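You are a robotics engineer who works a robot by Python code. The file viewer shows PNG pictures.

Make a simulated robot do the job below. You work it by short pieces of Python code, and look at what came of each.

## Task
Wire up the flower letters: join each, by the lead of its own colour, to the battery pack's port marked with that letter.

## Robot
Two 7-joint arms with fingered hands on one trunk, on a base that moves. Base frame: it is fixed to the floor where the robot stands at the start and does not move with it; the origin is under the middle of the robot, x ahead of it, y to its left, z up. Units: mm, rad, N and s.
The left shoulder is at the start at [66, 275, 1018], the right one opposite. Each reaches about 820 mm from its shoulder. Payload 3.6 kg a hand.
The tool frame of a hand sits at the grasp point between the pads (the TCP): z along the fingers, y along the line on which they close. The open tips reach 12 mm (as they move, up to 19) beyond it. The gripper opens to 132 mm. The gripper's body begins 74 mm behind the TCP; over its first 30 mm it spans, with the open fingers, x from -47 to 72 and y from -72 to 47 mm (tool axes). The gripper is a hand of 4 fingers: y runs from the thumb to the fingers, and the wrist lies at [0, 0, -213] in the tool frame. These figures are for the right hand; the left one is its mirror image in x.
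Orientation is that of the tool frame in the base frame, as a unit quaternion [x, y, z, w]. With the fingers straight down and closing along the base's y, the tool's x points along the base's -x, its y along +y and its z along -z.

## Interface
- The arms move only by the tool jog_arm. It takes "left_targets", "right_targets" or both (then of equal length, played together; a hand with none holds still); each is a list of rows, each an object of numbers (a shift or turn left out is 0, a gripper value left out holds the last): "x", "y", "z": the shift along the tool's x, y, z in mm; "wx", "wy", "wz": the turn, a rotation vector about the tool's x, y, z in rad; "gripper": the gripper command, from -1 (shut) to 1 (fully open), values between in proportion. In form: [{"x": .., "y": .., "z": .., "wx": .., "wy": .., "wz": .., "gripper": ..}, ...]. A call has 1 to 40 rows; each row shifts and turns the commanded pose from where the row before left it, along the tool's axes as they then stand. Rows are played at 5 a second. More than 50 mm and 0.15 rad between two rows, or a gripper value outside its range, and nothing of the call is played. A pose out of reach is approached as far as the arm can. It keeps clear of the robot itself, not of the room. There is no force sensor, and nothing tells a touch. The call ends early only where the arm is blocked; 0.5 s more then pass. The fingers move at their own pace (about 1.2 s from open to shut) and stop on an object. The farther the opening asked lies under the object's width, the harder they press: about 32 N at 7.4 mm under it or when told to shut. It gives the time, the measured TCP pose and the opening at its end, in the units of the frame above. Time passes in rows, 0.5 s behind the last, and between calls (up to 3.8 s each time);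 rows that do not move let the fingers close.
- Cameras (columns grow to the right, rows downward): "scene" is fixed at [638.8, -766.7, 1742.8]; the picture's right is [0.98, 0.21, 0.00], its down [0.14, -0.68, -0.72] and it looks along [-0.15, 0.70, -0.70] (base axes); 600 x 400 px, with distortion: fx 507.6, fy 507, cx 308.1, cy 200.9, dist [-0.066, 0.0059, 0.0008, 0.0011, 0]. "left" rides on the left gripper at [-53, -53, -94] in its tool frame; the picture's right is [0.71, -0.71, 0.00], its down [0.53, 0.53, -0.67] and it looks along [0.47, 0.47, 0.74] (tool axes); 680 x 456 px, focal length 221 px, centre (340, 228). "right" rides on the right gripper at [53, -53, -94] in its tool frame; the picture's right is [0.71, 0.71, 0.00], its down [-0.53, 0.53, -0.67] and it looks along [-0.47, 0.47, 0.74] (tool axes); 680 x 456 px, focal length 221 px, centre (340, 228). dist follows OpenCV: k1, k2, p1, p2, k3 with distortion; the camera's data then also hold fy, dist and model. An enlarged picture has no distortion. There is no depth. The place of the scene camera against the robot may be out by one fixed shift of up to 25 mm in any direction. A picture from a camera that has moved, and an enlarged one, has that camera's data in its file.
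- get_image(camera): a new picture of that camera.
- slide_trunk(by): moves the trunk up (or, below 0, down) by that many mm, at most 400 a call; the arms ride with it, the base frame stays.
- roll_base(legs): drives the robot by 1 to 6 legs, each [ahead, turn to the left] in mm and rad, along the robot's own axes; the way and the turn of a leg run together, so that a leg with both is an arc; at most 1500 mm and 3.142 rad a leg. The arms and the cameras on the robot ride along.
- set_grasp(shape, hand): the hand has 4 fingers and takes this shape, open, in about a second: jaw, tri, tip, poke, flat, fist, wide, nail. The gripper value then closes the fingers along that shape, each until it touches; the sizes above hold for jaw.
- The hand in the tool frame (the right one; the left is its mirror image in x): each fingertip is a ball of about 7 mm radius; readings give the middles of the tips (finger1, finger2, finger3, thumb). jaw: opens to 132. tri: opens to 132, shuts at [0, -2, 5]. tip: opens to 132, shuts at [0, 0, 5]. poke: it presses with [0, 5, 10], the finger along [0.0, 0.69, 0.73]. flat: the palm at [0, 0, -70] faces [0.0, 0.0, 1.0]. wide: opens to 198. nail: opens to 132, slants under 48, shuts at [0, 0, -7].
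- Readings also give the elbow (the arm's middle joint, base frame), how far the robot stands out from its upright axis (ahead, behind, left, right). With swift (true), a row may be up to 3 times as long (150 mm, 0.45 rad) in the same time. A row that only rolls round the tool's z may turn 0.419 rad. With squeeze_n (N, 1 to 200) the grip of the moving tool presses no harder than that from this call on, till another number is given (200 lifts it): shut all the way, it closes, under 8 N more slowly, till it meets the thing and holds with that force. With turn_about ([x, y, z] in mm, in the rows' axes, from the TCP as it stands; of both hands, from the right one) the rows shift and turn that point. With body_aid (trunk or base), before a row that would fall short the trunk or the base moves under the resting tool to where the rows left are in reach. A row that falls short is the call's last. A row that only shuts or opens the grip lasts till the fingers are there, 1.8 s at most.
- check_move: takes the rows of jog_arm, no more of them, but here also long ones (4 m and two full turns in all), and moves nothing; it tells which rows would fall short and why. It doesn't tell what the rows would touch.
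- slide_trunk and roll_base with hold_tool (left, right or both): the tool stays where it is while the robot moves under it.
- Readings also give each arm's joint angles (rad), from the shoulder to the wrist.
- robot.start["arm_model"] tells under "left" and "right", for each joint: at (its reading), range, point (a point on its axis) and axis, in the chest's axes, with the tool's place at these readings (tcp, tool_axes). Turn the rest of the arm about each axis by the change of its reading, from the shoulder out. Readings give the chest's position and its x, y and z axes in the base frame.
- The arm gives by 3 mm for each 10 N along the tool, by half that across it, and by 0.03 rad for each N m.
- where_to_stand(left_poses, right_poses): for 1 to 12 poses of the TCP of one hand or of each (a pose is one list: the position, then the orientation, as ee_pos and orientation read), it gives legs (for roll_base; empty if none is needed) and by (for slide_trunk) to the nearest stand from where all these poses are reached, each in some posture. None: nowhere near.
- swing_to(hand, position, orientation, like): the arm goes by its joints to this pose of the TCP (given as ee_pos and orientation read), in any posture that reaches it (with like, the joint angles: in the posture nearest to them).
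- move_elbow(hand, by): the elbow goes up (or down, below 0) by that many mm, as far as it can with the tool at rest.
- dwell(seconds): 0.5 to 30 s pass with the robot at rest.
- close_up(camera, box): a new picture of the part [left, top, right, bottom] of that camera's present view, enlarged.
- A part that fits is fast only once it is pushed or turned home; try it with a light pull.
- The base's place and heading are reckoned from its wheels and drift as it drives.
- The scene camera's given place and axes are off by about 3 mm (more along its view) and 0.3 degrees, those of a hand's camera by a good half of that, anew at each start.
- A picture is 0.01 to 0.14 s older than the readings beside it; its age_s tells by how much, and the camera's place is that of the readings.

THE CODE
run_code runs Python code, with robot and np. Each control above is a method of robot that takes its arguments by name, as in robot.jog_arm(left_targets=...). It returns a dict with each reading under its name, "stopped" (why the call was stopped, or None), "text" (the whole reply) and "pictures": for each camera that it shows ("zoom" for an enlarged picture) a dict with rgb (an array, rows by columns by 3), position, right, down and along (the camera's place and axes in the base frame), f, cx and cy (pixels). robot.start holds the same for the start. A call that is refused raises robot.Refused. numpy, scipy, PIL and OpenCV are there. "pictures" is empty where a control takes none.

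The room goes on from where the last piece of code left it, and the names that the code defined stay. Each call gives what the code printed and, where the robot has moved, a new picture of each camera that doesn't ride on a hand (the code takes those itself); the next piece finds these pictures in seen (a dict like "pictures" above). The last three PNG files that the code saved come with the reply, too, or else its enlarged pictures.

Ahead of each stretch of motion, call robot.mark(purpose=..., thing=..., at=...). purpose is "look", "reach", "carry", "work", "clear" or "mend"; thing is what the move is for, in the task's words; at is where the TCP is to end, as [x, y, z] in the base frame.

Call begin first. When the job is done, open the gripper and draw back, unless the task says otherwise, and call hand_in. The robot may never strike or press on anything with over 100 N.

Request:
begin()

```text
The code runs in /workdir/runs/start0.
time: 0.0
left_ee_pos: [439.9, 306.2, 1047.9]
left_orientation: [0.001, 1.0, 0.001, -0.001]
left_finger_gap: 131.8
left_shape: jaw
left_fingertips: [[-72.6, 0.0, 4.6], [-0.4, 72.8, 4.9], [73.1, -0.2, 5.0], [0.1, -73.7, 5.4]]
left_joint angles: [1.815, 1.288, -1.0, 1.67, -1.169, 2.011, -0.651]
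left_elbow: [266.2, 493.3, 1128.1]
right_ee_pos: [344.6, -84.8, 1116.2]
right_orientation: [0.0, 1.0, 0.0, 0.0]
right_finger_gap: 131.9
right_shape: jaw
right_fingertips: [[71.9, 0.3, 4.1], [-0.4, 72.6, 5.1], [-72.1, 0.1, 4.7], [-0.5, -72.3, 5.1]]
right_joint angles: [2.136, 0.77, -0.934, 1.621, 2.187, -2.011, 0.002]
right_elbow: [322.1, -339.3, 1192.5]
trunk travel left (down, up): [-275.0, 401.0]
robot x, y, heading: [0.6, 0.2, 0.0]
stands out: [521.0, 250.0, 562.0, 407.0]
chest position: [24.3, 0.2, 997.8]
chest axes: [[0.9932, 0.0, -0.1161], [0.0, 1.0, 0.0], [0.1161, 0.0, 0.9932]]
at 0 s; pictures: scene
```

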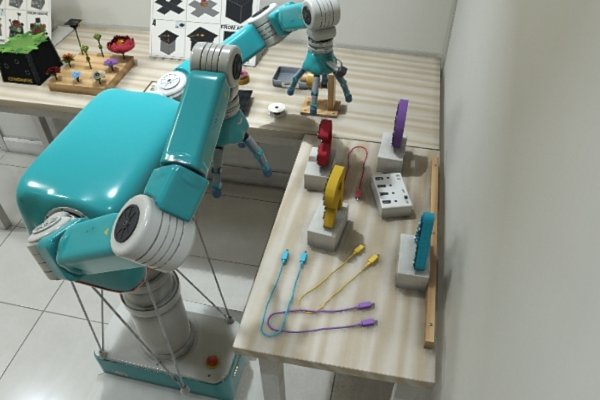

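```python
import os, json
from PIL import Image
print(robot.start.keys())
print(robot.start['text'] if 'text' in robot.start else '')
print(json.dumps(robot.start['arm_model'], default=str)[:3000])
def save(p,name):
    Image.fromarray(np.asarray(p['rgb']).astype(np.uint8)).save(name)
z=robot.close_up(camera='scene',box=[230,90,470,390])
print(z.keys(), z['pictures'].keys())
p=z['pictures']['zoom']; print({k:v for k,v in p.items() if k!='rgb'}, p['rgb'].shape)
save(p,'z0.png')
l=robot.get_image(camera='left'); save(l['pictures']['left'],'l0.png')
r=robot.get_image(camera='right'); save(r['pictures']['right'],'r0.png')
print({k:v for k,v in l['pictures']['left'].items() if k!='rgb'})
```

```text
dict_keys(['stopped', 'text', 'time', 'left_ee_pos', 'left_orientation', 'left_finger_gap', 'left_shape', 'left_fingertips', 'left_joint angles', 'left_elbow', 'right_ee_pos', 'right_orientation', 'right_finger_gap', 'right_shape', 'right_fingertips', 'right_joint angles', 'right_elbow', 'trunk travel left (down, up)', 'robot x, y, heading', 'stands out', 'chest position', 'chest axes', 'pictures', 'arm_model'])
time: 0.0
left_ee_pos: [439.9, 306.2, 1047.9]
left_orientation: [0.001, 1.0, 0.001, -0.001]
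left_finger_gap: 131.8
left_shape: jaw
left_fingertips: [[-72.6, 0.0, 4.6], [-0.4, 72.8, 4.9], [73.1, -0.2, 5.0], [0.1, -73.7, 5.4]]
left_joint angles: [1.815, 1.288, -1.0, 1.67, -1.169, 2.011, -0.651]
left_elbow: [266.2, 493.3, 1128.1]
right_ee_pos: [344.6, -84.8, 1116.2]
right_orientation: [0.0, 1.0, 0.0, 0.0]
right_finger_gap: 131.9
right_shape: jaw
right_fingertips: [[71.9, 0.3, 4.1], [-0.4, 72.6, 5.1], [-72.1, 0.1, 4.7], [-0.5, -72.3, 5.1]]
right_joint angles: [2.136, 0.77, -0.934, 1.621, 2.187, -2.011, 0.002]
right_elbow: [322.1, -339.3, 1192.5]
trunk travel left (down, up): [-275.0, 401.0]
robot x, y, heading: [0.6, 0.2, 0.0]
stands out: [521.0, 250.0, 562.0, 407.0]
chest position: [24.3, 0.2, 997.8]
chest axes: [[0.9932, 0.0, -0.1161], [0.0, 1.0, 0.0], [0.1161, 0.0, 0.9932]]
{"left": {"at": [1.81497, 1.28805, -1.00007, 1.67028, -1.16867, 2.01097, -0.65066], "range": [[-1.15192, 2.96706], [-0.40143, 2.56563], [-2.56563, 2.56563], [0.03491, 2.51327], [-2.86234, 2.86234], [-2.00713, 2.00713], [-3.00197, 3.00197]], "point": [[18.9, 214.5, 1.4], [38.4, 275.2, 25.3], [88.3, 346.2, 60.3], [220.9, 492.9, 157.4], [283.6, 446.7, 214.7], [380.5, 305.8, 310.1], [386.9, 305.8, 255.4]], "axis": [[0.0003, -0.9553, -0.2956], [-0.2426, -0.2868, 0.9268], [-0.5336, -0.7584, -0.3744], [0.6419, -0.0749, -0.7631], [-0.4949, 0.7197, -0.4869], [0.7902, 0.6059, 0.0923], [-0.1161, 0.0001, 0.9932]], "slides": [false, false, false, false, false, false, false], "tcp": [405.2, 305.8, 98.6], "tool_axes": [[-0.9932, -0.0002, -0.1161], [-0.0002, 1.0, -0.0001], [0.1161, -0.0001, -0.9932]]}, "right": {"at": [2.13681, 0.76899, -0.9341, 1.62141, 2.18655, -2.01097, 0.00175], "range": [[-1.15192, 2.96706], [-0.40143, 2.56563], [-2.56563, 2.56563], [0.03491, 2.51327], [-2.86234, 2.86234], [-2.00713, 2.00713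], [-3.00197, 3.00197]], "point": [[18.9, -214.6, 1.4], [35.8, -273.5, 30.9], [106.2, -300.7, 86.3], [270.2, -338.2, 228.6], [287.4, -262.0, 285.5], [277.5, -84.8, 368.4], [283.9, -84.8, 313.8]], "axis": [[-0.0003, -0.9554, 0.2955], [0.5371, -0.2494, -0.8058], [0.7523, -0.2905, 0.5913], [-0.6587, -0.3486, 0.6668], [-0.0505, 0.9047, 0.4231], [0.9933, 0.0013, 0.1157], [0.1157, 0.0001, -0.9933]], "slides": [false, false, false, false, false, false, false], "tcp": [302.1, -84.8, 156.9], "tool_axes": [[-0.9933, 0.0005, -0.1157], [0.0005, 1.0, 0.0001], [0.1157, 0.0001, -0.9933]]}}
dict_keys(['stopped', 'text', '1.30 times; it has an f, cx and cy of its own', 'pictures']) dict_keys(['zoom'])
{'position': array([ 638.8, -766.7, 1742.8]), 'right': array([0.9787, 0.2052, 0.    ]), 'down': array([ 0.1428, -0.6813, -0.718 ]), 'along': array([-0.1473,  0.7027, -0.6961]), 'f': 660.3, 'cx': 244.5, 'cy': 145.8, 'age_s': 0.127} (396, 600, 3)
{'position': array([ 494.9,  252.6, 1141.3]), 'right': array([-0.7068, -0.7074,  0.0012]), 'down': array([-0.5255,  0.5261,  0.6686]), 'along': array([-0.4737,  0.4719, -0.7436]), 'f': 221.4, 'cx': 340.0, 'cy': 228.0, 'age_s': 0.022}
at 0 s; pictures: z0.png, l0.png, r0.png
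```

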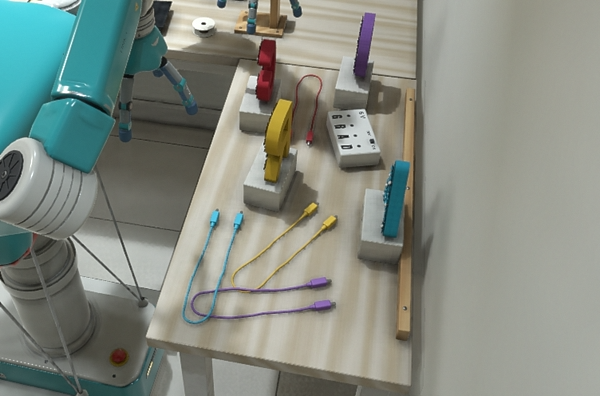

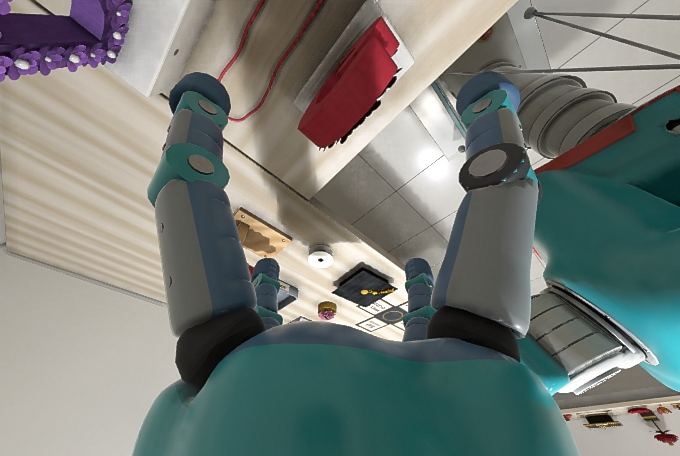

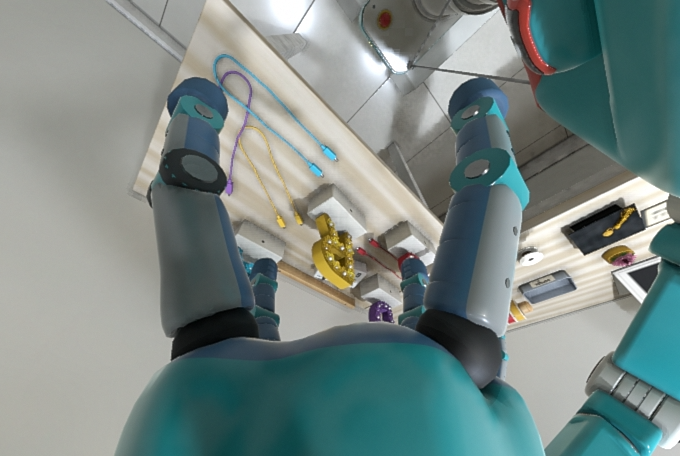

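```python
def zoom(cam,box,name):
    z=robot.close_up(camera=cam,box=box)
    p=z['pictures']['zoom']; save(p,name); return p
zp=zoom('scene',[355,165,430,225],'z1.png')
z2=zoom('scene',[290,95,430,205],'z2.png')
z3=zoom('scene',[290,160,450,300],'z3.png')
print({k:v for k,v in zp.items() if k!='rgb'})
```

```text
{'position': array([ 638.8, -766.7, 1742.8]), 'right': array([0.9787, 0.2052, 0.    ]), 'down': array([ 0.1428, -0.6813, -0.718 ]), 'along': array([-0.1473,  0.7027, -0.6961]), 'f': 3335.4, 'cx': -256.3, 'cy': 236.9, 'age_s': 0.127}
at 0 s; pictures: z1.png, z2.png, z3.png
```

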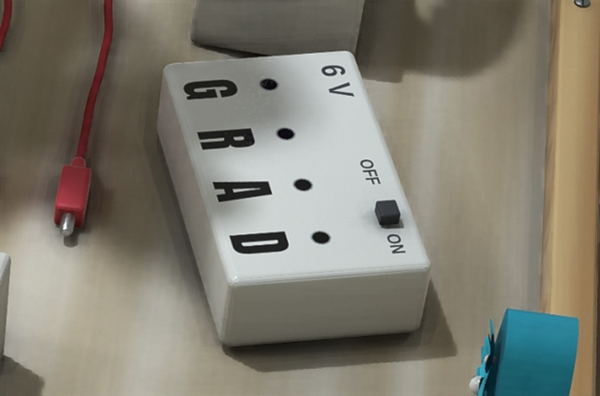

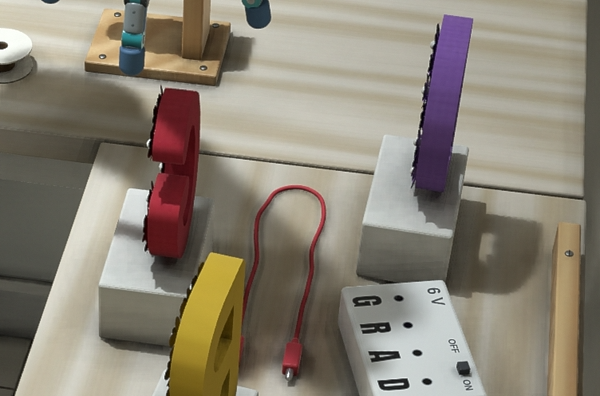

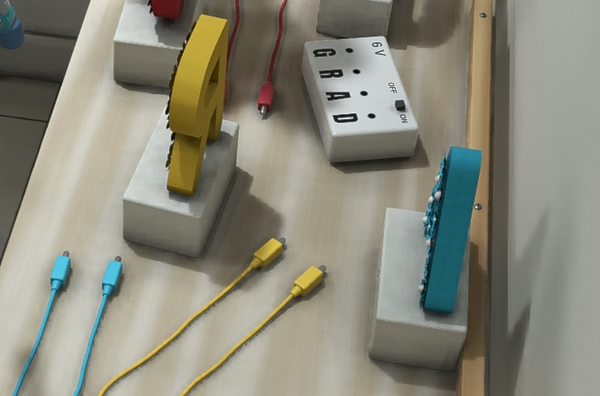

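```python
r1=zoom('right',[220,170,440,330],'r1.png')
l1=zoom('left',[0,0,240,160],'l1.png')
l2=zoom('left',[200,0,440,160],'l2.png')
print({k:v for k,v in r1.items() if k!='rgb'})
```

```text
{'position': array([ 291. , -138.6, 1209.8]), 'right': array([-0.707 ,  0.7073,  0.0011]), 'down': array([0.5274, 0.5262, 0.6672]), 'along': array([ 0.4713,  0.4722, -0.7449]), 'f': 630.9, 'cx': 368.5, 'cy': 165.3, 'age_s': 0.016}
at 0 s; pictures: r1.png, l1.png, l2.png
```

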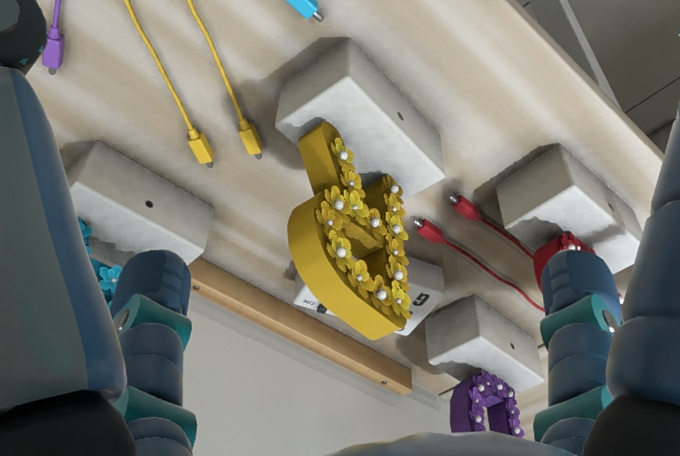

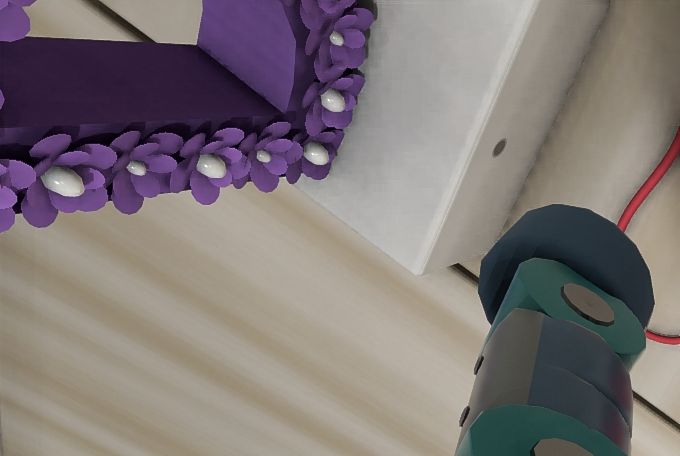

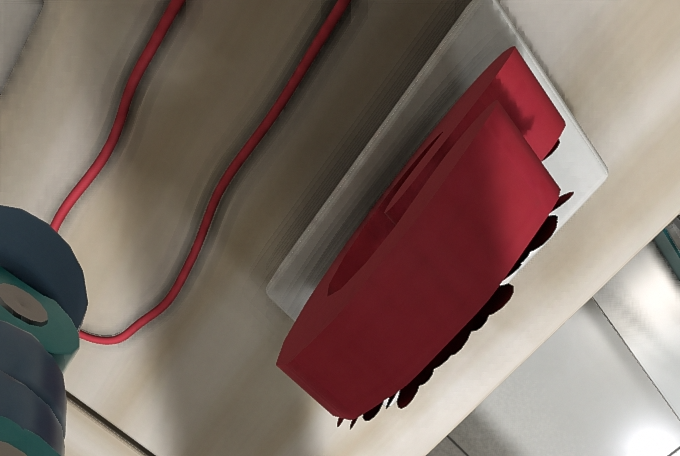

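```python
import cv2
from scipy.spatial.transform import Rotation as Rot
np.set_printoptions(precision=1,suppress=True)
def ray(p,u,v):
    if 'dist' in p and p['dist'] is not None:
        K=np.array([[p['f'],0,p['cx']],[0,p.get('fy',p['f']),p['cy']],[0,0,1]])
        x,y=cv2.undistortPoints(np.array([[[u,v]]],float),K,np.array(p['dist'],float))[0,0]
    else:
        x=(u-p['cx'])/p['f']; y=(v-p['cy'])/p['f']
    d=np.array(p['right'])*x+np.array(p['down'])*y+np.array(p['along'])
    return np.array(p['position'],float), d/np.linalg.norm(d)
def onz(p,u,v,z):
    o,d=ray(p,u,v); return o+d*(z-o[2])/d[2]
def tri(*obs):
    A=np.zeros((3,3));b=np.zeros(3);rs=[ray(*o) for o in obs]
    for o,d in rs:
        M=np.eye(3)-np.outer(d,d);A+=M;b+=M@o
    X=np.linalg.solve(A,b)
    return X,[round(float(np.linalg.norm(np.cross(X-o,d))),2) for o,d in rs]
def proj(p,X):
    X=np.asarray(X,float)-p['position']
    z=X@p['along']
    return np.array([p['cx']+p['f']*(X@p['right'])/z,p['cy']+p['f']*(X@p['down'])/z])
ra=zoom('right',[205,130,345,240],'ra.png')
rb=zoom('right',[295,170,405,260],'rb.png')
rc=zoom('right',[340,210,440,325],'rc.png')
for q in (ra,rb,rc): print(q['f'],q['cx'],q['cy'],q['rgb'].shape)
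```

```text
917.7 609.5 406.3 (456, 680, 3)
1121.7 289.3 293.9 (456, 680, 3)
877.8 141.7 71.4 (456, 680, 3)
at 0 s; pictures: ra.png, rb.png, rc.png
```

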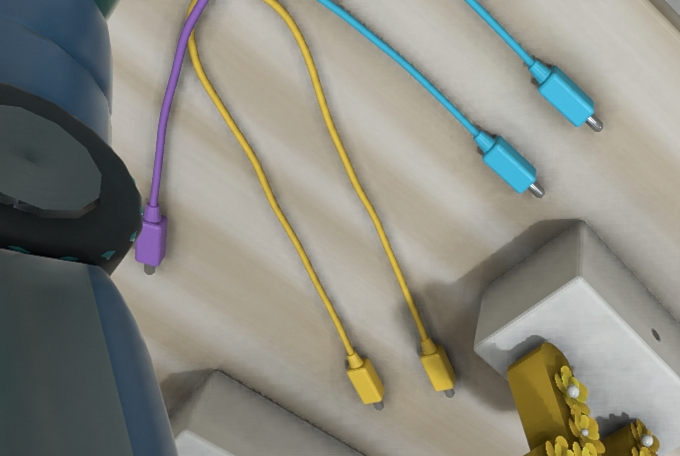

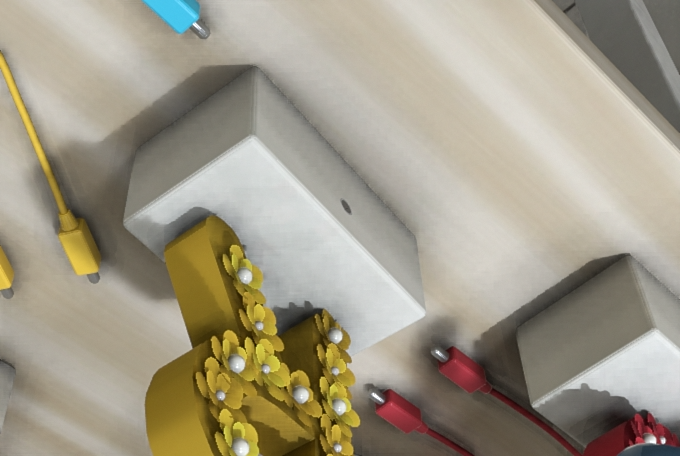

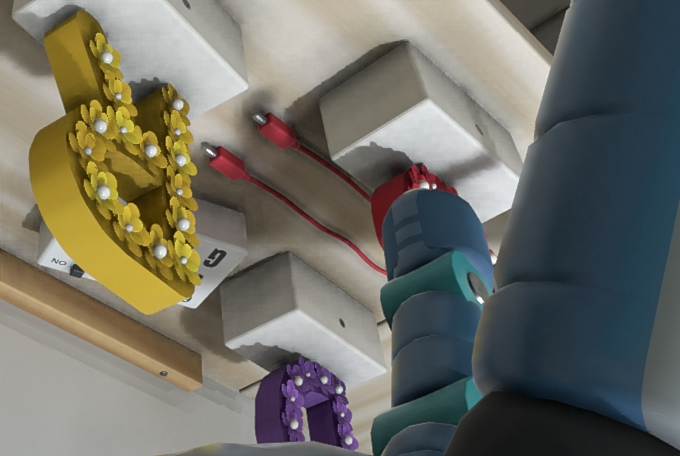

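```python
sa=zoom('scene',[272,235,387,285],'sa.png')
sb=zoom('scene',[295,130,405,215],'sb.png')
sc=zoom('scene',[250,280,390,350],'sc.png')
for q in (sa,sb,sc): print(q['f'],q['cx'],q['cy'],q['rgb'].shape)
```

```text
2643.1 188.1 -110.9 (396, 600, 3)
2351.8 105.0 330.1 (396, 600, 3)
2161.1 249.0 -290.8 (396, 600, 3)
at 0 s; pictures: sa.png, sb.png, sc.png
```

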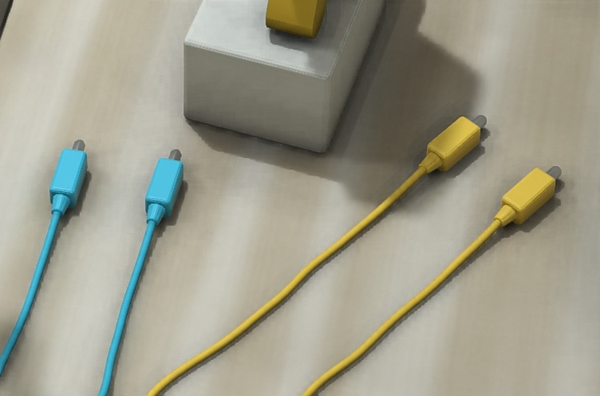

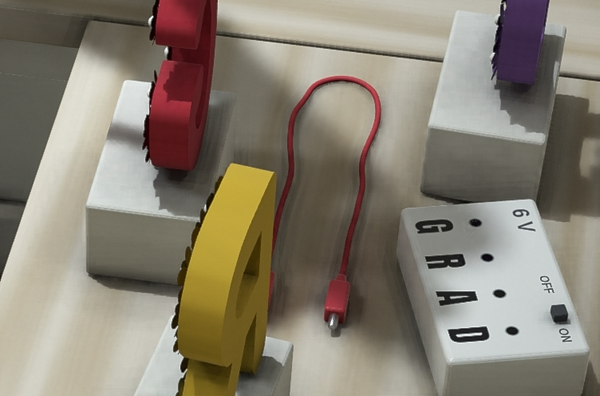

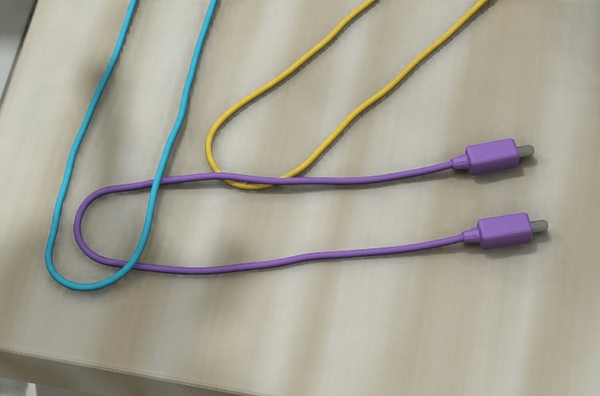

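```python
pairs={
'tealA tip':((sa,80,142),(ra,600,128)),
'tealB tip':((sa,176,151),(ra,540,194)),
'yelA tip':((sa,485,119),(ra,451,396)),
'yelB tip':((sa,559,170),(ra,381,408)),
'purA tip':((sc,533,150),(ra,149,274)),
'R top front-right':((sa,185,42),(rb,254,135)),
'R top back-right':((sa,329,78),(rb,125,219)),
'R bot front-right':((sa,185,120),(rb,254,66)),
'G top front-right':((sb,87,208),(rc,429,98)),
'G bot front-right':((sb,88,274),(rc,408,41)),
'P top front-right':((sb,428,127),(rc,297,308)),
'P bot front-right':((sb,420,192),(rc,289,252)),
'redB tip':((sb,333,330),(rc,204,148)),
'P socket L-R':((l1,499,148),(rc,342,323)),
'P top front-left L-R':((l1,418,274),(rc,386,371)),
'P top front-left L-S':((l1,418,274),(sb,456,11)),
'G top back-left L-S':((l2,266,290),(sb,232,92)),
'G top front-right L-R':((l2,608,173),(rc,429,98)),
'G top front-right L-S':((l2,608,173),(sb,87,208)),
}
for k,v in pairs.items(): print(k,*tri(*v))
```

```text
tealA tip [426.4  -8.5 816.2] [3.96, 3.96]
tealB tip [470.6  -5.  815.9] [4.19, 4.19]
yelA tip [606.7  48.3 809.6] [3.98, 3.98]
yelB tip [643.6  25.1 809.2] [3.95, 3.95]
purA tip [ 648.8 -116.9  811.5] [2.96, 2.96]
R top front-right [469.3  22.5 859. ] [4.42, 4.42]
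R top back-right [536.4  15.3 856.8] [5.1, 5.1]
R bot front-right [469.8  21.  808.4] [3.6, 3.6]
G top front-right [419.4 223.8 851.1] [4.29, 4.29]
G bot front-right [419.7 222.3 801.5] [4.08, 4.08]
P top front-right [603.6 337.4 851.1] [4.03, 4.03]
P bot front-right [603.4 337.1 801. ] [3.46, 3.46]
redB tip [567.8 199.8 806.7] [3.75, 3.75]
P socket L-R [605.2 392.1 835.1] [1.91, 1.91]
P top front-left L-R [608.6 450.8 850.4] [1.71, 1.71]
P top front-left L-S [607.  442.9 863.9] [2.29, 2.29]
G top back-left L-S [487.1 330.1 869.4] [0.94, 0.94]
G top front-right L-R [419.5 215.8 851.6] [2.37, 2.37]
G top front-right L-S [423.4 216.2 863.3] [1.12, 1.12]
at 0 s; pictures: none, as the robot has not moved
```

```python
import time
sd=zoom('scene',[315,280,415,346],'sd.png')
se=zoom('scene',[365,200,465,300],'se.png')
rd=zoom('right',[215,205,328,281],'rd.png')
```

```text
at 0 s; pictures: sd.png, se.png, rd.png
```

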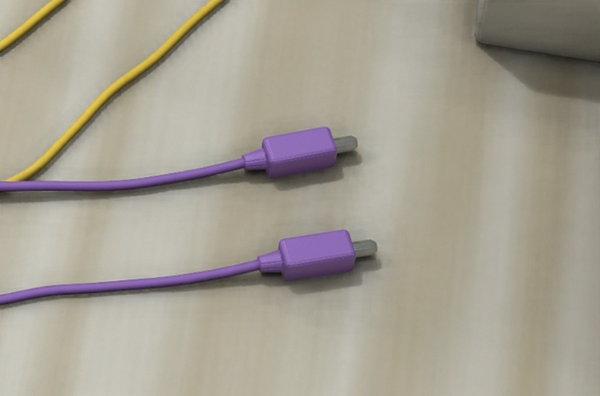

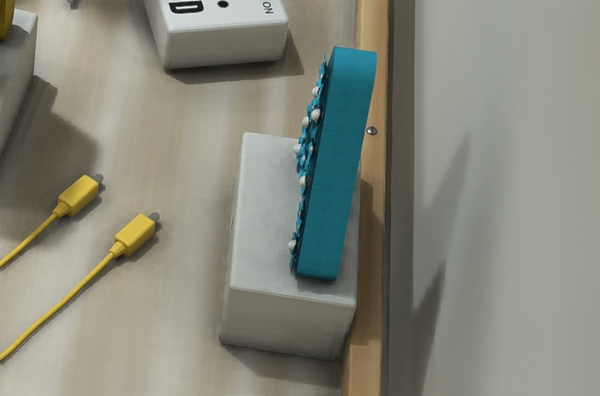

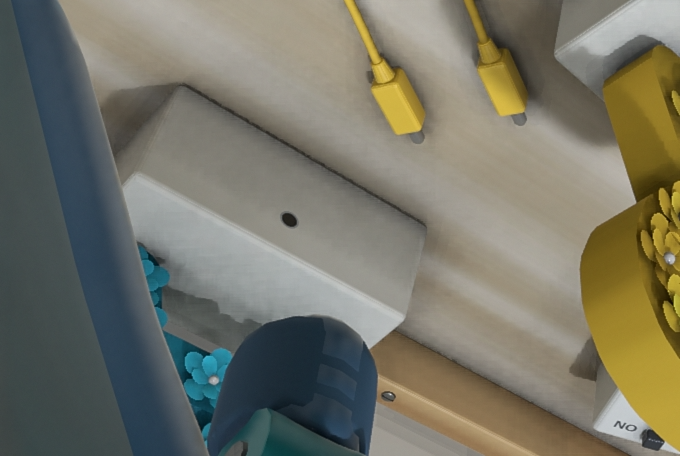

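```python
sf=zoom('scene',[270,0,400,125],'sf.png')
sg=zoom('scene',[150,20,330,210],'sg.png')
lc=zoom('left',[0,0,135,100],'lc.png')
```

```text
at 0 s; pictures: sf.png, sg.png, lc.png
```

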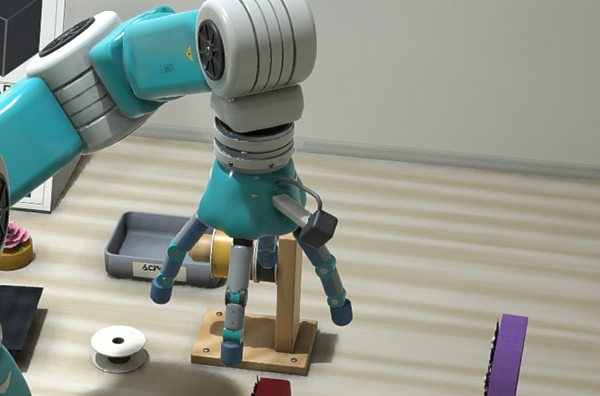

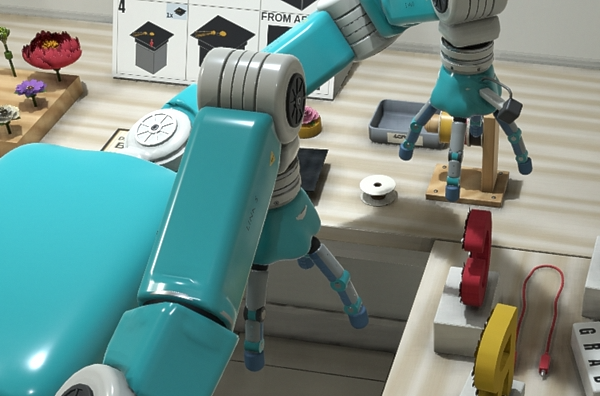

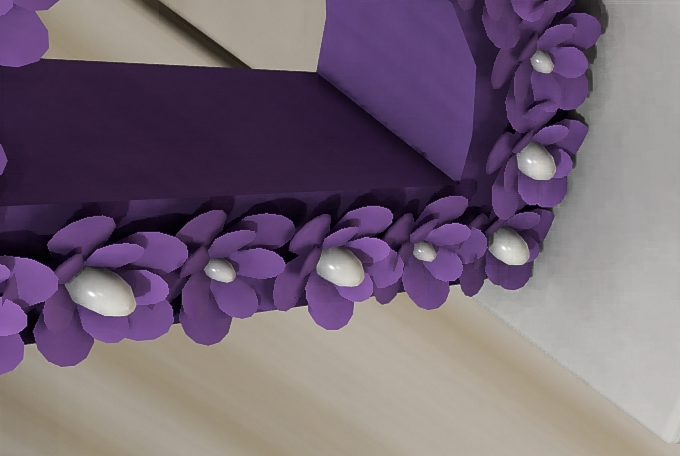

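```python
from scipy.optimize import least_squares
for q in (zp,z2,z3,sa,sb,sc,sd,se,sf,sg): q['cam']='S'
for q in (r1,ra,rb,rc,rd): q['cam']='R'
for q in (l1,l2,lc): q['cam']='L'
obs={ # name:(zkind, observations)
'tealA':('pin',[(sa,80,142),(ra,600,128)]),
'tealB':('pin',[(sa,176,151),(ra,540,194)]),
'yelA':('pin',[(sa,485,119),(rd,521,124)]),
'yelB':('pin',[(sa,559,170),(rd,419,142)]),
'purA':('pin',[(sd,358,143),(ra,149,274)]),
'purB':('pin',[(sd,377,246)]),
'redB':('pin',[(sb,333,329),(rb,367,389)]),
'redA':('pin',[(rb,433,349)]),
'R_tfr':('top',[(sa,185,42),(rb,254,135)]),
'R_tbr':('top',[(sa,329,78),(rb,125,219)]),
'R_tfl':('top',[(rb,425,314)]),
'R_bfr':('tab',[(sa,185,120),(rb,254,66)]),
'G_tfr':('top',[(sb,87,208),(rc,429,98),(l2,608,173)]),
'G_tbr':('top',[(rc,331,158)]),
'G_tfl':('top',[(sb,124,81)]),
'G_tbl':('top',[(l2,266,290),(sb,232,92)]),
'G_bfr':('tab',[(sb,88,274),(rc,408,41)]),
'D_tfr':('top',[(sb,428,127),(rc,297,308)]),
'D_tbr':('top',[(sb,544,146),(rc,224,346)]),
'D_bfr':('tab',[(sb,420,192),(rc,289,252)]),
'D_tfl':('top',[(l1,418,274),(rc,386,371),(sb,456,11)]),
'A_tfr':('top',[(se,230,287),(rd,137,173)]),
'A_tfl':('top',[(se,244,132),(rd,405,317)]),
'A_tbr':('top',[(se,357,305)]),
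'A_bfr':('tab',[(se,219,343),(rd,183,84)]),
'A_bfl':('tab',[(rd,427,226)]),
'D_sock':('sock',[(l1,499,148),(rc,342,323)]),
'A_sock':('sock',[(rd,289.5,219.5)]),
'R_sock':('sock',[(rb,346.5,206.5)]),
'G_sock':('sock',[(rc,480,129)]),
'P_fr':('pack',[(zp,230,281)]),
'P_br':('pack',[(zp,430,266)]),
'P_bl':('pack',[(zp,353,50)]),
'P_fl':('pack',[(zp,163,66),(rc,247,253)]),
'P_bot_fr':('tab',[(zp,222,346)]),
'pG':('pack',[(zp,268.5,84.5)]),'pR':('pack',[(zp,285.5,133.5)]),'pA':('pack',[(zp,303,184.5)]),'pD':('pack',[(zp,321,237.5)]),
'switch':('sw',[(zp,388,207),(rd,655,443)]),
'screw':('scr',[(se,372,131),(rd,389,396)]),
}
names=list(obs); kinds=['tab','top','pin','sock','pack','sw','scr']
z0=dict(tab=802,top=852,pin=809,sock=833,pack=842,sw=850,scr=822)
def corr(p,x):
    i='SRL'.index(p['cam']); q=dict(p)
    Rm=Rot.from_rotvec(x[6*i+3:6*i+6]).as_matrix()
    q['position']=p['position']+x[6*i:6*i+3]
    for k in('right','down','along'): q[k]=Rm@p[k]
    return q
def unpack(x):
    zs=dict(zip(kinds,x[18:25])); P={n:np.array([x[25+2*i],x[26+2*i],zs[obs[n][0]]]) for i,n in enumerate(names)}
    return zs,P
def res(x):
    zs,P=unpack(x); r=[]
    for n in names:
        for p,u,v in obs[n][1]:
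            r+=list((proj(corr(p,x),P[n])-[u,v])/1.5)
    r+=list(x[0:3]/14)+list(x[3:6]/0.004)+list(x[6:9]/1.3)+list(x[9:12]/0.0025)+list(x[12:15]/1.3)+list(x[15:18]/0.0025)
    for a,b in(('R_tfr','R_bfr'),('G_tfr','G_bfr'),('D_tfr','D_bfr'),('A_tfr','A_bfr'),('A_tfl','A_bfl'),('P_fr','P_bot_fr')):
        r+=list((P[a]-P[b])[:2]/0.7)
    for L in 'GRAD': r+=list((P[L+'_sock']-(P[L+'_tfr']+P[L+'_tfl'])/2)[:2]/1.0)
    return np.array(r)
x0=np.r_[np.zeros(18),[z0[k] for k in kinds],np.concatenate([onz(*obs[n][1][0],z0[obs[n][0]])[:2] for n in names])]
sol=least_squares(res,x0,loss='soft_l1',x_scale='jac'); xs=sol.x; zs,P0=unpack(xs)
print(sol.cost,xs[0:3],xs[3:6]*1000,xs[6:9],xs[9:12]*1000,xs[12:15],xs[15:18]*1000); print(zs)
for n in names: print(n,P0[n],[np.round(proj(corr(p,xs),P0[n])-[u,v],1) for p,u,v in obs[n][1]])
```

```text
18.894516176482377 [ 3.  -8.6 -4. ] [ 0.6 -1.9  4.2] [ 1.1 -0.3  0.3] [-0.3 -1.6 -1.9] [-1.2  0.3 -0.2] [ 0.1  1.1 -1.2]
{'tab': np.float64(801.3451422246308), 'top': np.float64(852.794127790567), 'pin': np.float64(806.2316959891978), 'sock': np.float64(836.9905853225487), 'pack': np.float64(838.1760178511846), 'sw': np.float64(844.5590525139431), 'scr': np.float64(829.3860813969721)}
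tealA [428.7  -8.8 806.2] [array([0.3, 0.7]), array([ 0.6, -0. ])]
tealB [473.4  -5.3 806.2] [array([0.6, 1.8]), array([ 1.7, -0.1])]
yelA [609.3  45.3 806.2] [array([-0.1, -0.6]), array([-0.4, -0.2])]
yelB [646.5  21.8 806.2] [array([ 0.1, -0.5]), array([-0.3, -0.3])]
purA [ 653.1 -120.1  806.2] [array([ 0.1, -0.8]), array([-0.6, -0.5])]
purB [ 664.9 -162.7  806.2] [array([ 0., -0.])]
redB [568.6 193.8 806.2] [array([-0.9,  0.7]), array([-0.1,  1.8])]
redA [524.2 194.7 806.2] [array([-0.,  0.])]
R_tfr [471.6  20.6 852.8] [array([-0.3,  0.8]), array([-0.5,  0.4])]
R_tbr [538.8  12.7 852.8] [array([-1.6,  0.8]), array([-0.1,  3.4])]
R_tfl [485.9 137.5 852.8] [array([ 0.3, -0.1])]
R_bfr [472.1  20.  801.3] [array([ 0.3, -1.6]), array([ 0.7, -0.7])]
G_tfr [420.4 215.5 852.8] [array([-0.9, -0.7]), array([-1.6,  0.4]), array([-0.4,  0.4])]
G_tbr [488.7 217.  852.8] [array([-0.,  0.])]
G_tfl [417.6 334.7 852.8] [array([-0.3, -0.5])]
G_tbl [485.9 335.4 852.8] [array([0.5, 1. ]), array([2.7, 2.6])]
G_bfr [420.7 215.7 801.3] [array([-1.1, -0.8]), array([-1.2, -0.8])]
D_tfr [603.4 329.9 852.8] [array([-0.1, -0.6]), array([0.5, 1.2])]
D_tbr [672.4 327.2 852.8] [array([ 0.2, -1.1]), array([-0.5, -1.9])]
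D_bfr [603.5 330.  801.3] [array([-0.1, -0.1]), array([-0.3, -1.1])]
D_tfl [607.8 448.4 852.8] [array([ 0.1, -0.1]), array([1.1, 0.2]), array([ 0.2, -0.2])]
A_tfr [691.7 -61.5 852.8] [array([ 0.6, -0.2]), array([ 0.5, -0.7])]
A_tfl [689.7  56.3 852.8] [array([-0.1,  1.1]), array([ 0.1, -0.2])]
A_tbr [761.2 -59.4 852.8] [array([ 0., -0.])]
A_bfr [691.6 -61.3 801.3] [array([ 0.2, -1.1]), array([-0.7, -0.3])]
A_bfl [689.6  56.  801.3] [array([0.3, 0.6])]
D_sock [604.8 390.2 837. ] [array([ 0.1, -1. ]), array([0.4, 0.3])]
A_sock [690.6  -2.4 837. ] [array([-0.2,  0. ])]
R_sock [478.1  79.5 837. ] [array([-0.7,  0.1])]
G_sock [418.3 275.4 837. ] [array([-1. ,  0.1])]
P_fr [636.2 149.9 838.2] [array([ 0.5, -0.7])]
P_br [710.5 173.9 838.2] [array([0., 0.])]
P_bl [671.2 295.1 838.2] [array([0., 0.])]
P_fl [596.2 268.5 838.2] [array([0.6, 0.2]), array([ 1. , -1.2])]
P_bot_fr [636.5 150.2 801.3] [array([-0.5,  0.7])]
pG [639.3 266.3 838.2] [array([0., 0.])]
pR [648.9 238.  838.2] [array([0., 0.])]
pA [658.5 209.5 838.2] [array([0., 0.])]
pD [668.1 180.9 838.2] [array([0., 0.])]
switch [691.8 196.2 844.6] [array([-0.2,  0.9]), array([0.4, 1. ])]
screw [768.   96.6 829.4] [array([-0.,  0.]), array([0., 0.])]
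at 0 s; pictures: none, as the robot has not moved
```

```python
def crop(p,box,k,name=None,grid=None):
    im=np.asarray(p['rgb']).astype(np.uint8)[box[1]:box[3],box[0]:box[2]]
    im=cv2.resize(im,None,fx=k,fy=k,interpolation=cv2.INTER_CUBIC)
    q=dict(p); q['rgb']=im; q['f']=p['f']*k; q['cx']=(p['cx']-box[0]+.5)*k-.5; q['cy']=(p['cy']-box[1]+.5)*k-.5
    if name: save(q,name)
    return q
c1=crop(sd,(230,110,400,300),5,'c1.png')
c2=crop(rd,(350,20,550,160),5,'c2.png')
c3=crop(ra,(460,40,620,210),5,'c3.png')
def plen(p,pts,z=803):
    X=np.array([onz(corr(p,xs),u,v,z) for u,v in pts]); return X,np.linalg.norm(np.diff(X,axis=0),axis=1).sum()
Xp,Lp=plen(sc,[(452,164),(400,176),(350,181),(290,180),(220,176),(160,181),(110,189),(88,201),(77,225),(82,248),(105,262),(150,268),(200,271),(260,265),(310,257),(380,251),(430,245),(463,238)])
print(Xp,Lp)
```

```text
[[ 612.9 -135.5  803. ]
 [ 588.  -148.2  803. ]
 [ 563.7 -156.5  803. ]
 [ 533.8 -162.4  803. ]
 [ 498.5 -167.5  803. ]
 [ 469.4 -176.8  803. ]
 [ 445.8 -186.8  803. ]
 [ 436.7 -196.   803. ]
 [ 435.  -210.6  803. ]
 [ 440.9 -222.7  803. ]
 [ 454.1 -228.   803. ]
 [ 476.5 -226.6  803. ]
 [ 500.9 -223.   803. ]
 [ 529.  -213.5  803. ]
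 [ 552.2 -204.   803. ]
 [ 585.4 -193.4  803. ]
 [ 609.  -184.8  803. ]
 [ 624.5 -177.4  803. ]] 410.2080956086966
at 0 s; pictures: c1.png, c2.png, c3.png
```

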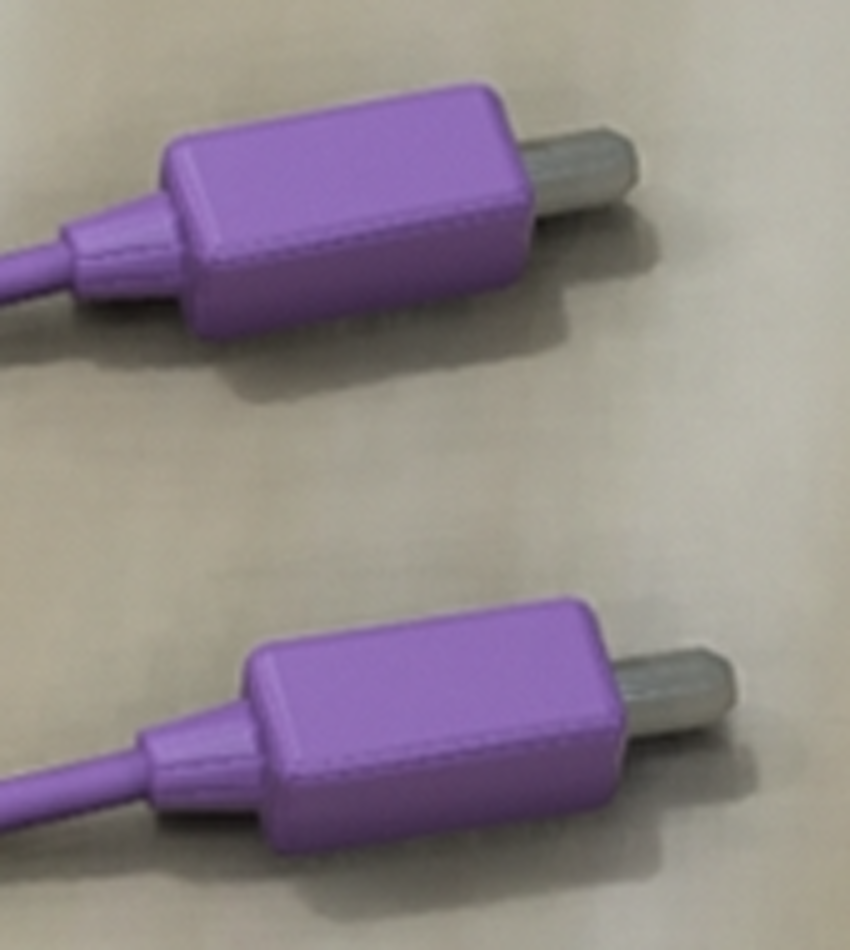

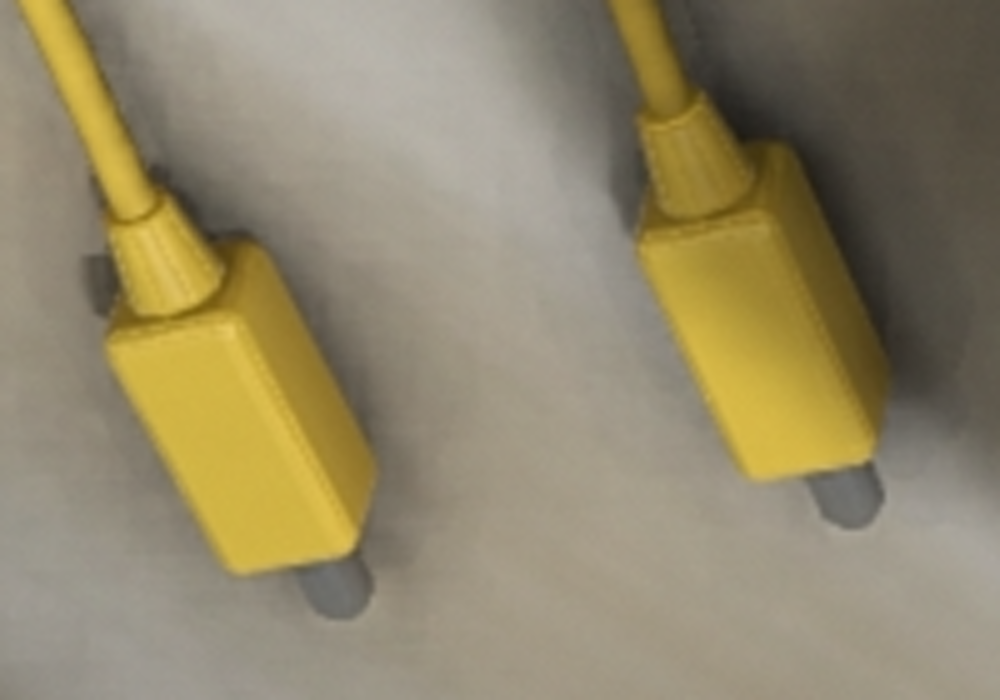

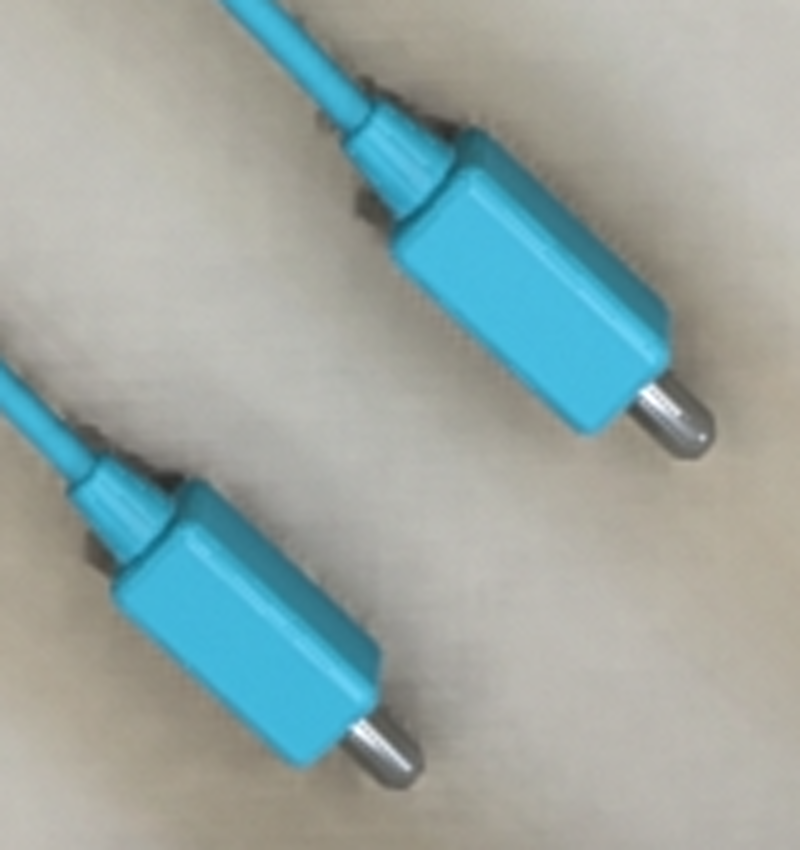

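```python
from scipy.spatial import ConvexHull
def projN(p,X):
    X=np.asarray(X,float)-p['position']; z=X@p['along']
    return np.stack([p['cx']+p['f']*(X@p['right'])/z,p['cy']+p['f']*(X@p['down'])/z],-1)
def sph(n=60):
    i=np.arange(n)+.5; ph=np.arccos(1-2*i/n); th=np.pi*(1+5**.5)*i
    return np.r_[np.stack([np.cos(th)*np.sin(ph),np.sin(th)*np.sin(ph),np.cos(ph)],1),np.eye(3),-np.eye(3)]
SP=sph()
def ring(a,r,n=24):
    t=np.linspace(0,2*np.pi,n,endpoint=False); return np.stack([np.full(n,a),r*np.cos(t),r*np.sin(t)],1)
DIM=dict(L=26.,W=12.,H=12.,pin=9.,pr=2.75,rr=1.5)
def plug_parts(D=None):
    D=D or DIM; r=D['rr']
    C=np.array([[a,s,u] for a in(-r,-D['L']+r) for s in(-D['W']/2+r,D['W']/2-r) for u in(-D['H']/2+r,D['H']/2-r)])
    body=(C[:,None]+r*SP[None]).reshape(-1,3)
    cone=np.r_[ring(-D['L'],4.0),ring(-D['L']-8,2.7)]
    pin=np.r_[ring(0,D['pr']),ring(D['pin']-1.5,D['pr']),ring(D['pin']-.5,D['pr']*.8),ring(D['pin'],D['pr']*.45)]
    return dict(body=body,cone=cone,pin=pin)
def hull2(p,X):
    uv=projN(p,X); return uv[ConvexHull(uv).vertices]
def sdist(poly,Q):
    A=poly;B=np.roll(poly,-1,0);E=B-A
    t=np.clip(((Q[:,None]-A)*E).sum(-1)/np.maximum((E*E).sum(-1),1e-9),0,1)
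    d=np.linalg.norm(Q[:,None]-(A+t[...,None]*E),axis=-1).min(1)
    cr=E[None,:,0]*(Q[:,None,1]-A[None,:,1])-E[None,:,1]*(Q[:,None,0]-A[None,:,0])
    return np.where((cr>=0).all(1),-d,d)
HUE=dict(red=(172,8),yellow=(17,32),teal=(88,103),purple=(125,150))
def cmask(p,col,smin=90):
    hsv=cv2.cvtColor(np.asarray(p['rgb']).astype(np.uint8),cv2.COLOR_RGB2HSV); h=hsv[...,0]; lo,hi=HUE[col]
    m=((h>=lo)&(h<=hi)) if lo<hi else ((h>=lo)|(h<=hi))
    return (m&(hsv[...,1]>smin)&(hsv[...,2]>35)).astype(np.uint8)
def contour_pts(m):
    cs,_=cv2.findContours(m,cv2.RETR_LIST,cv2.CHAIN_APPROX_NONE)
    return np.concatenate([c[:,0] for c in cs if len(c)>30]).astype(float)
def Rz(a): return Rot.from_rotvec([0,0,a]).as_matrix()
def overlay(p,items,name,extra=None):
    im=np.asarray(p['rgb']).astype(np.uint8).copy()
    for (o,Rm,D) in items:
        for k,X in plug_parts(D).items():
            cv2.polylines(im,[np.round(hull2(p,o+X@Rm.T)*16).astype(np.int32)],True,(0,255,0),1,cv2.LINE_AA,4)
    if extra is not None:
        for X in extra:
            cv2.polylines(im,[np.round(projN(p,X)*16).astype(np.int32)],True,(255,0,255),1,cv2.LINE_AA,4)
    Image.fromarray(im).save(name)
ZT=801.3
jobs=[('purA',c1,'purple',55,17),('purB',c1,'purple',55,17),('yelA',c2,'yellow',130,55),('yelB',c2,'yellow',130,55),('tealA',c3,'teal',90,90),('tealB',c3,'teal',90,90)]
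data=[]
for n,p,col,sm,hd in jobs:
    q=corr(p,xs); Q=contour_pts(cmask(p,col,sm))[::4]; a=np.radians(hd)
    data.append((n,q,Q,np.r_[P0[n][:2]-9*np.array([np.cos(a),np.sin(a)]),a]))
def mk(x): return dict(DIM,L=x[0],W=x[1],H=x[2])
x=np.r_[26,12,12,np.concatenate([d[3] for d in data])]
for it,th in enumerate((2.5,1.5,0.8)):
    sel=[]
    for i,(n,q,Q,_) in enumerate(data):
        o=np.r_[x[3+3*i:5+3*i],ZT+x[2]/2];Rm=Rz(x[5+3*i]);pp=plug_parts(mk(x)); sc_=np.dot(o-q['position'],q['along'])/q['f']
        db=sdist(hull2(q,o+pp['body']@Rm.T),Q)*sc_; dc=sdist(hull2(q,o+pp['cone']@Rm.T),Q)*sc_; dp=sdist(hull2(q,o+pp['pin']@Rm.T),Q)*sc_
        sel.append((Q[(abs(db)<th)&(dc>1)&(dp>0.5)],sc_))
    def f(x):
        pp=plug_parts(mk(x)); r=[]
        for i,(n,q,Q,_) in enumerate(data):
            o=np.r_[x[3+3*i:5+3*i],ZT+x[2]/2];Rm=Rz(x[5+3*i])
            r.append(sdist(hull2(q,o+pp['body']@Rm.T),sel[i][0])*sel[i][1])
        return np.concatenate(r)
    s=least_squares(f,x,loss='soft_l1',f_scale=.2,diff_step=1e-5,x_scale='jac'); x=s.x
print(np.round(x[:3],2),np.std(s.fun))
plug0={d[0]:(np.r_[x[3+3*i:5+3*i],ZT+x[2]/2],x[5+3*i]) for i,d in enumerate(data)}
for k,v in plug0.items(): print(k,v[0],np.degrees(v[1]))
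for j,nm in enumerate(('o1.png','o2.png','o3.png')):
    overlay(data[2*j][1],[(plug0[data[i][0]][0],Rz(plug0[data[i][0]][1]),mk(x)) for i in(2*j,2*j+1)],nm)
```

```text
[25.3 11.4 11.7] 0.08242845823128848
purA [ 643.6 -124.4  807.1] 24.120903785232656
purB [ 655.5 -166.9  807.1] 21.94609179466018
yelA [602.8  36.7 807.1] 57.51756233114774
yelB [640.1  13.5 807.1] 58.05240948750264
tealA [428.8 -18.1 807.1] 89.93277701940195
tealB [473.  -14.4 807.1] 87.46217288466464
at 0 s; pictures: o1.png, o2.png, o3.png
```

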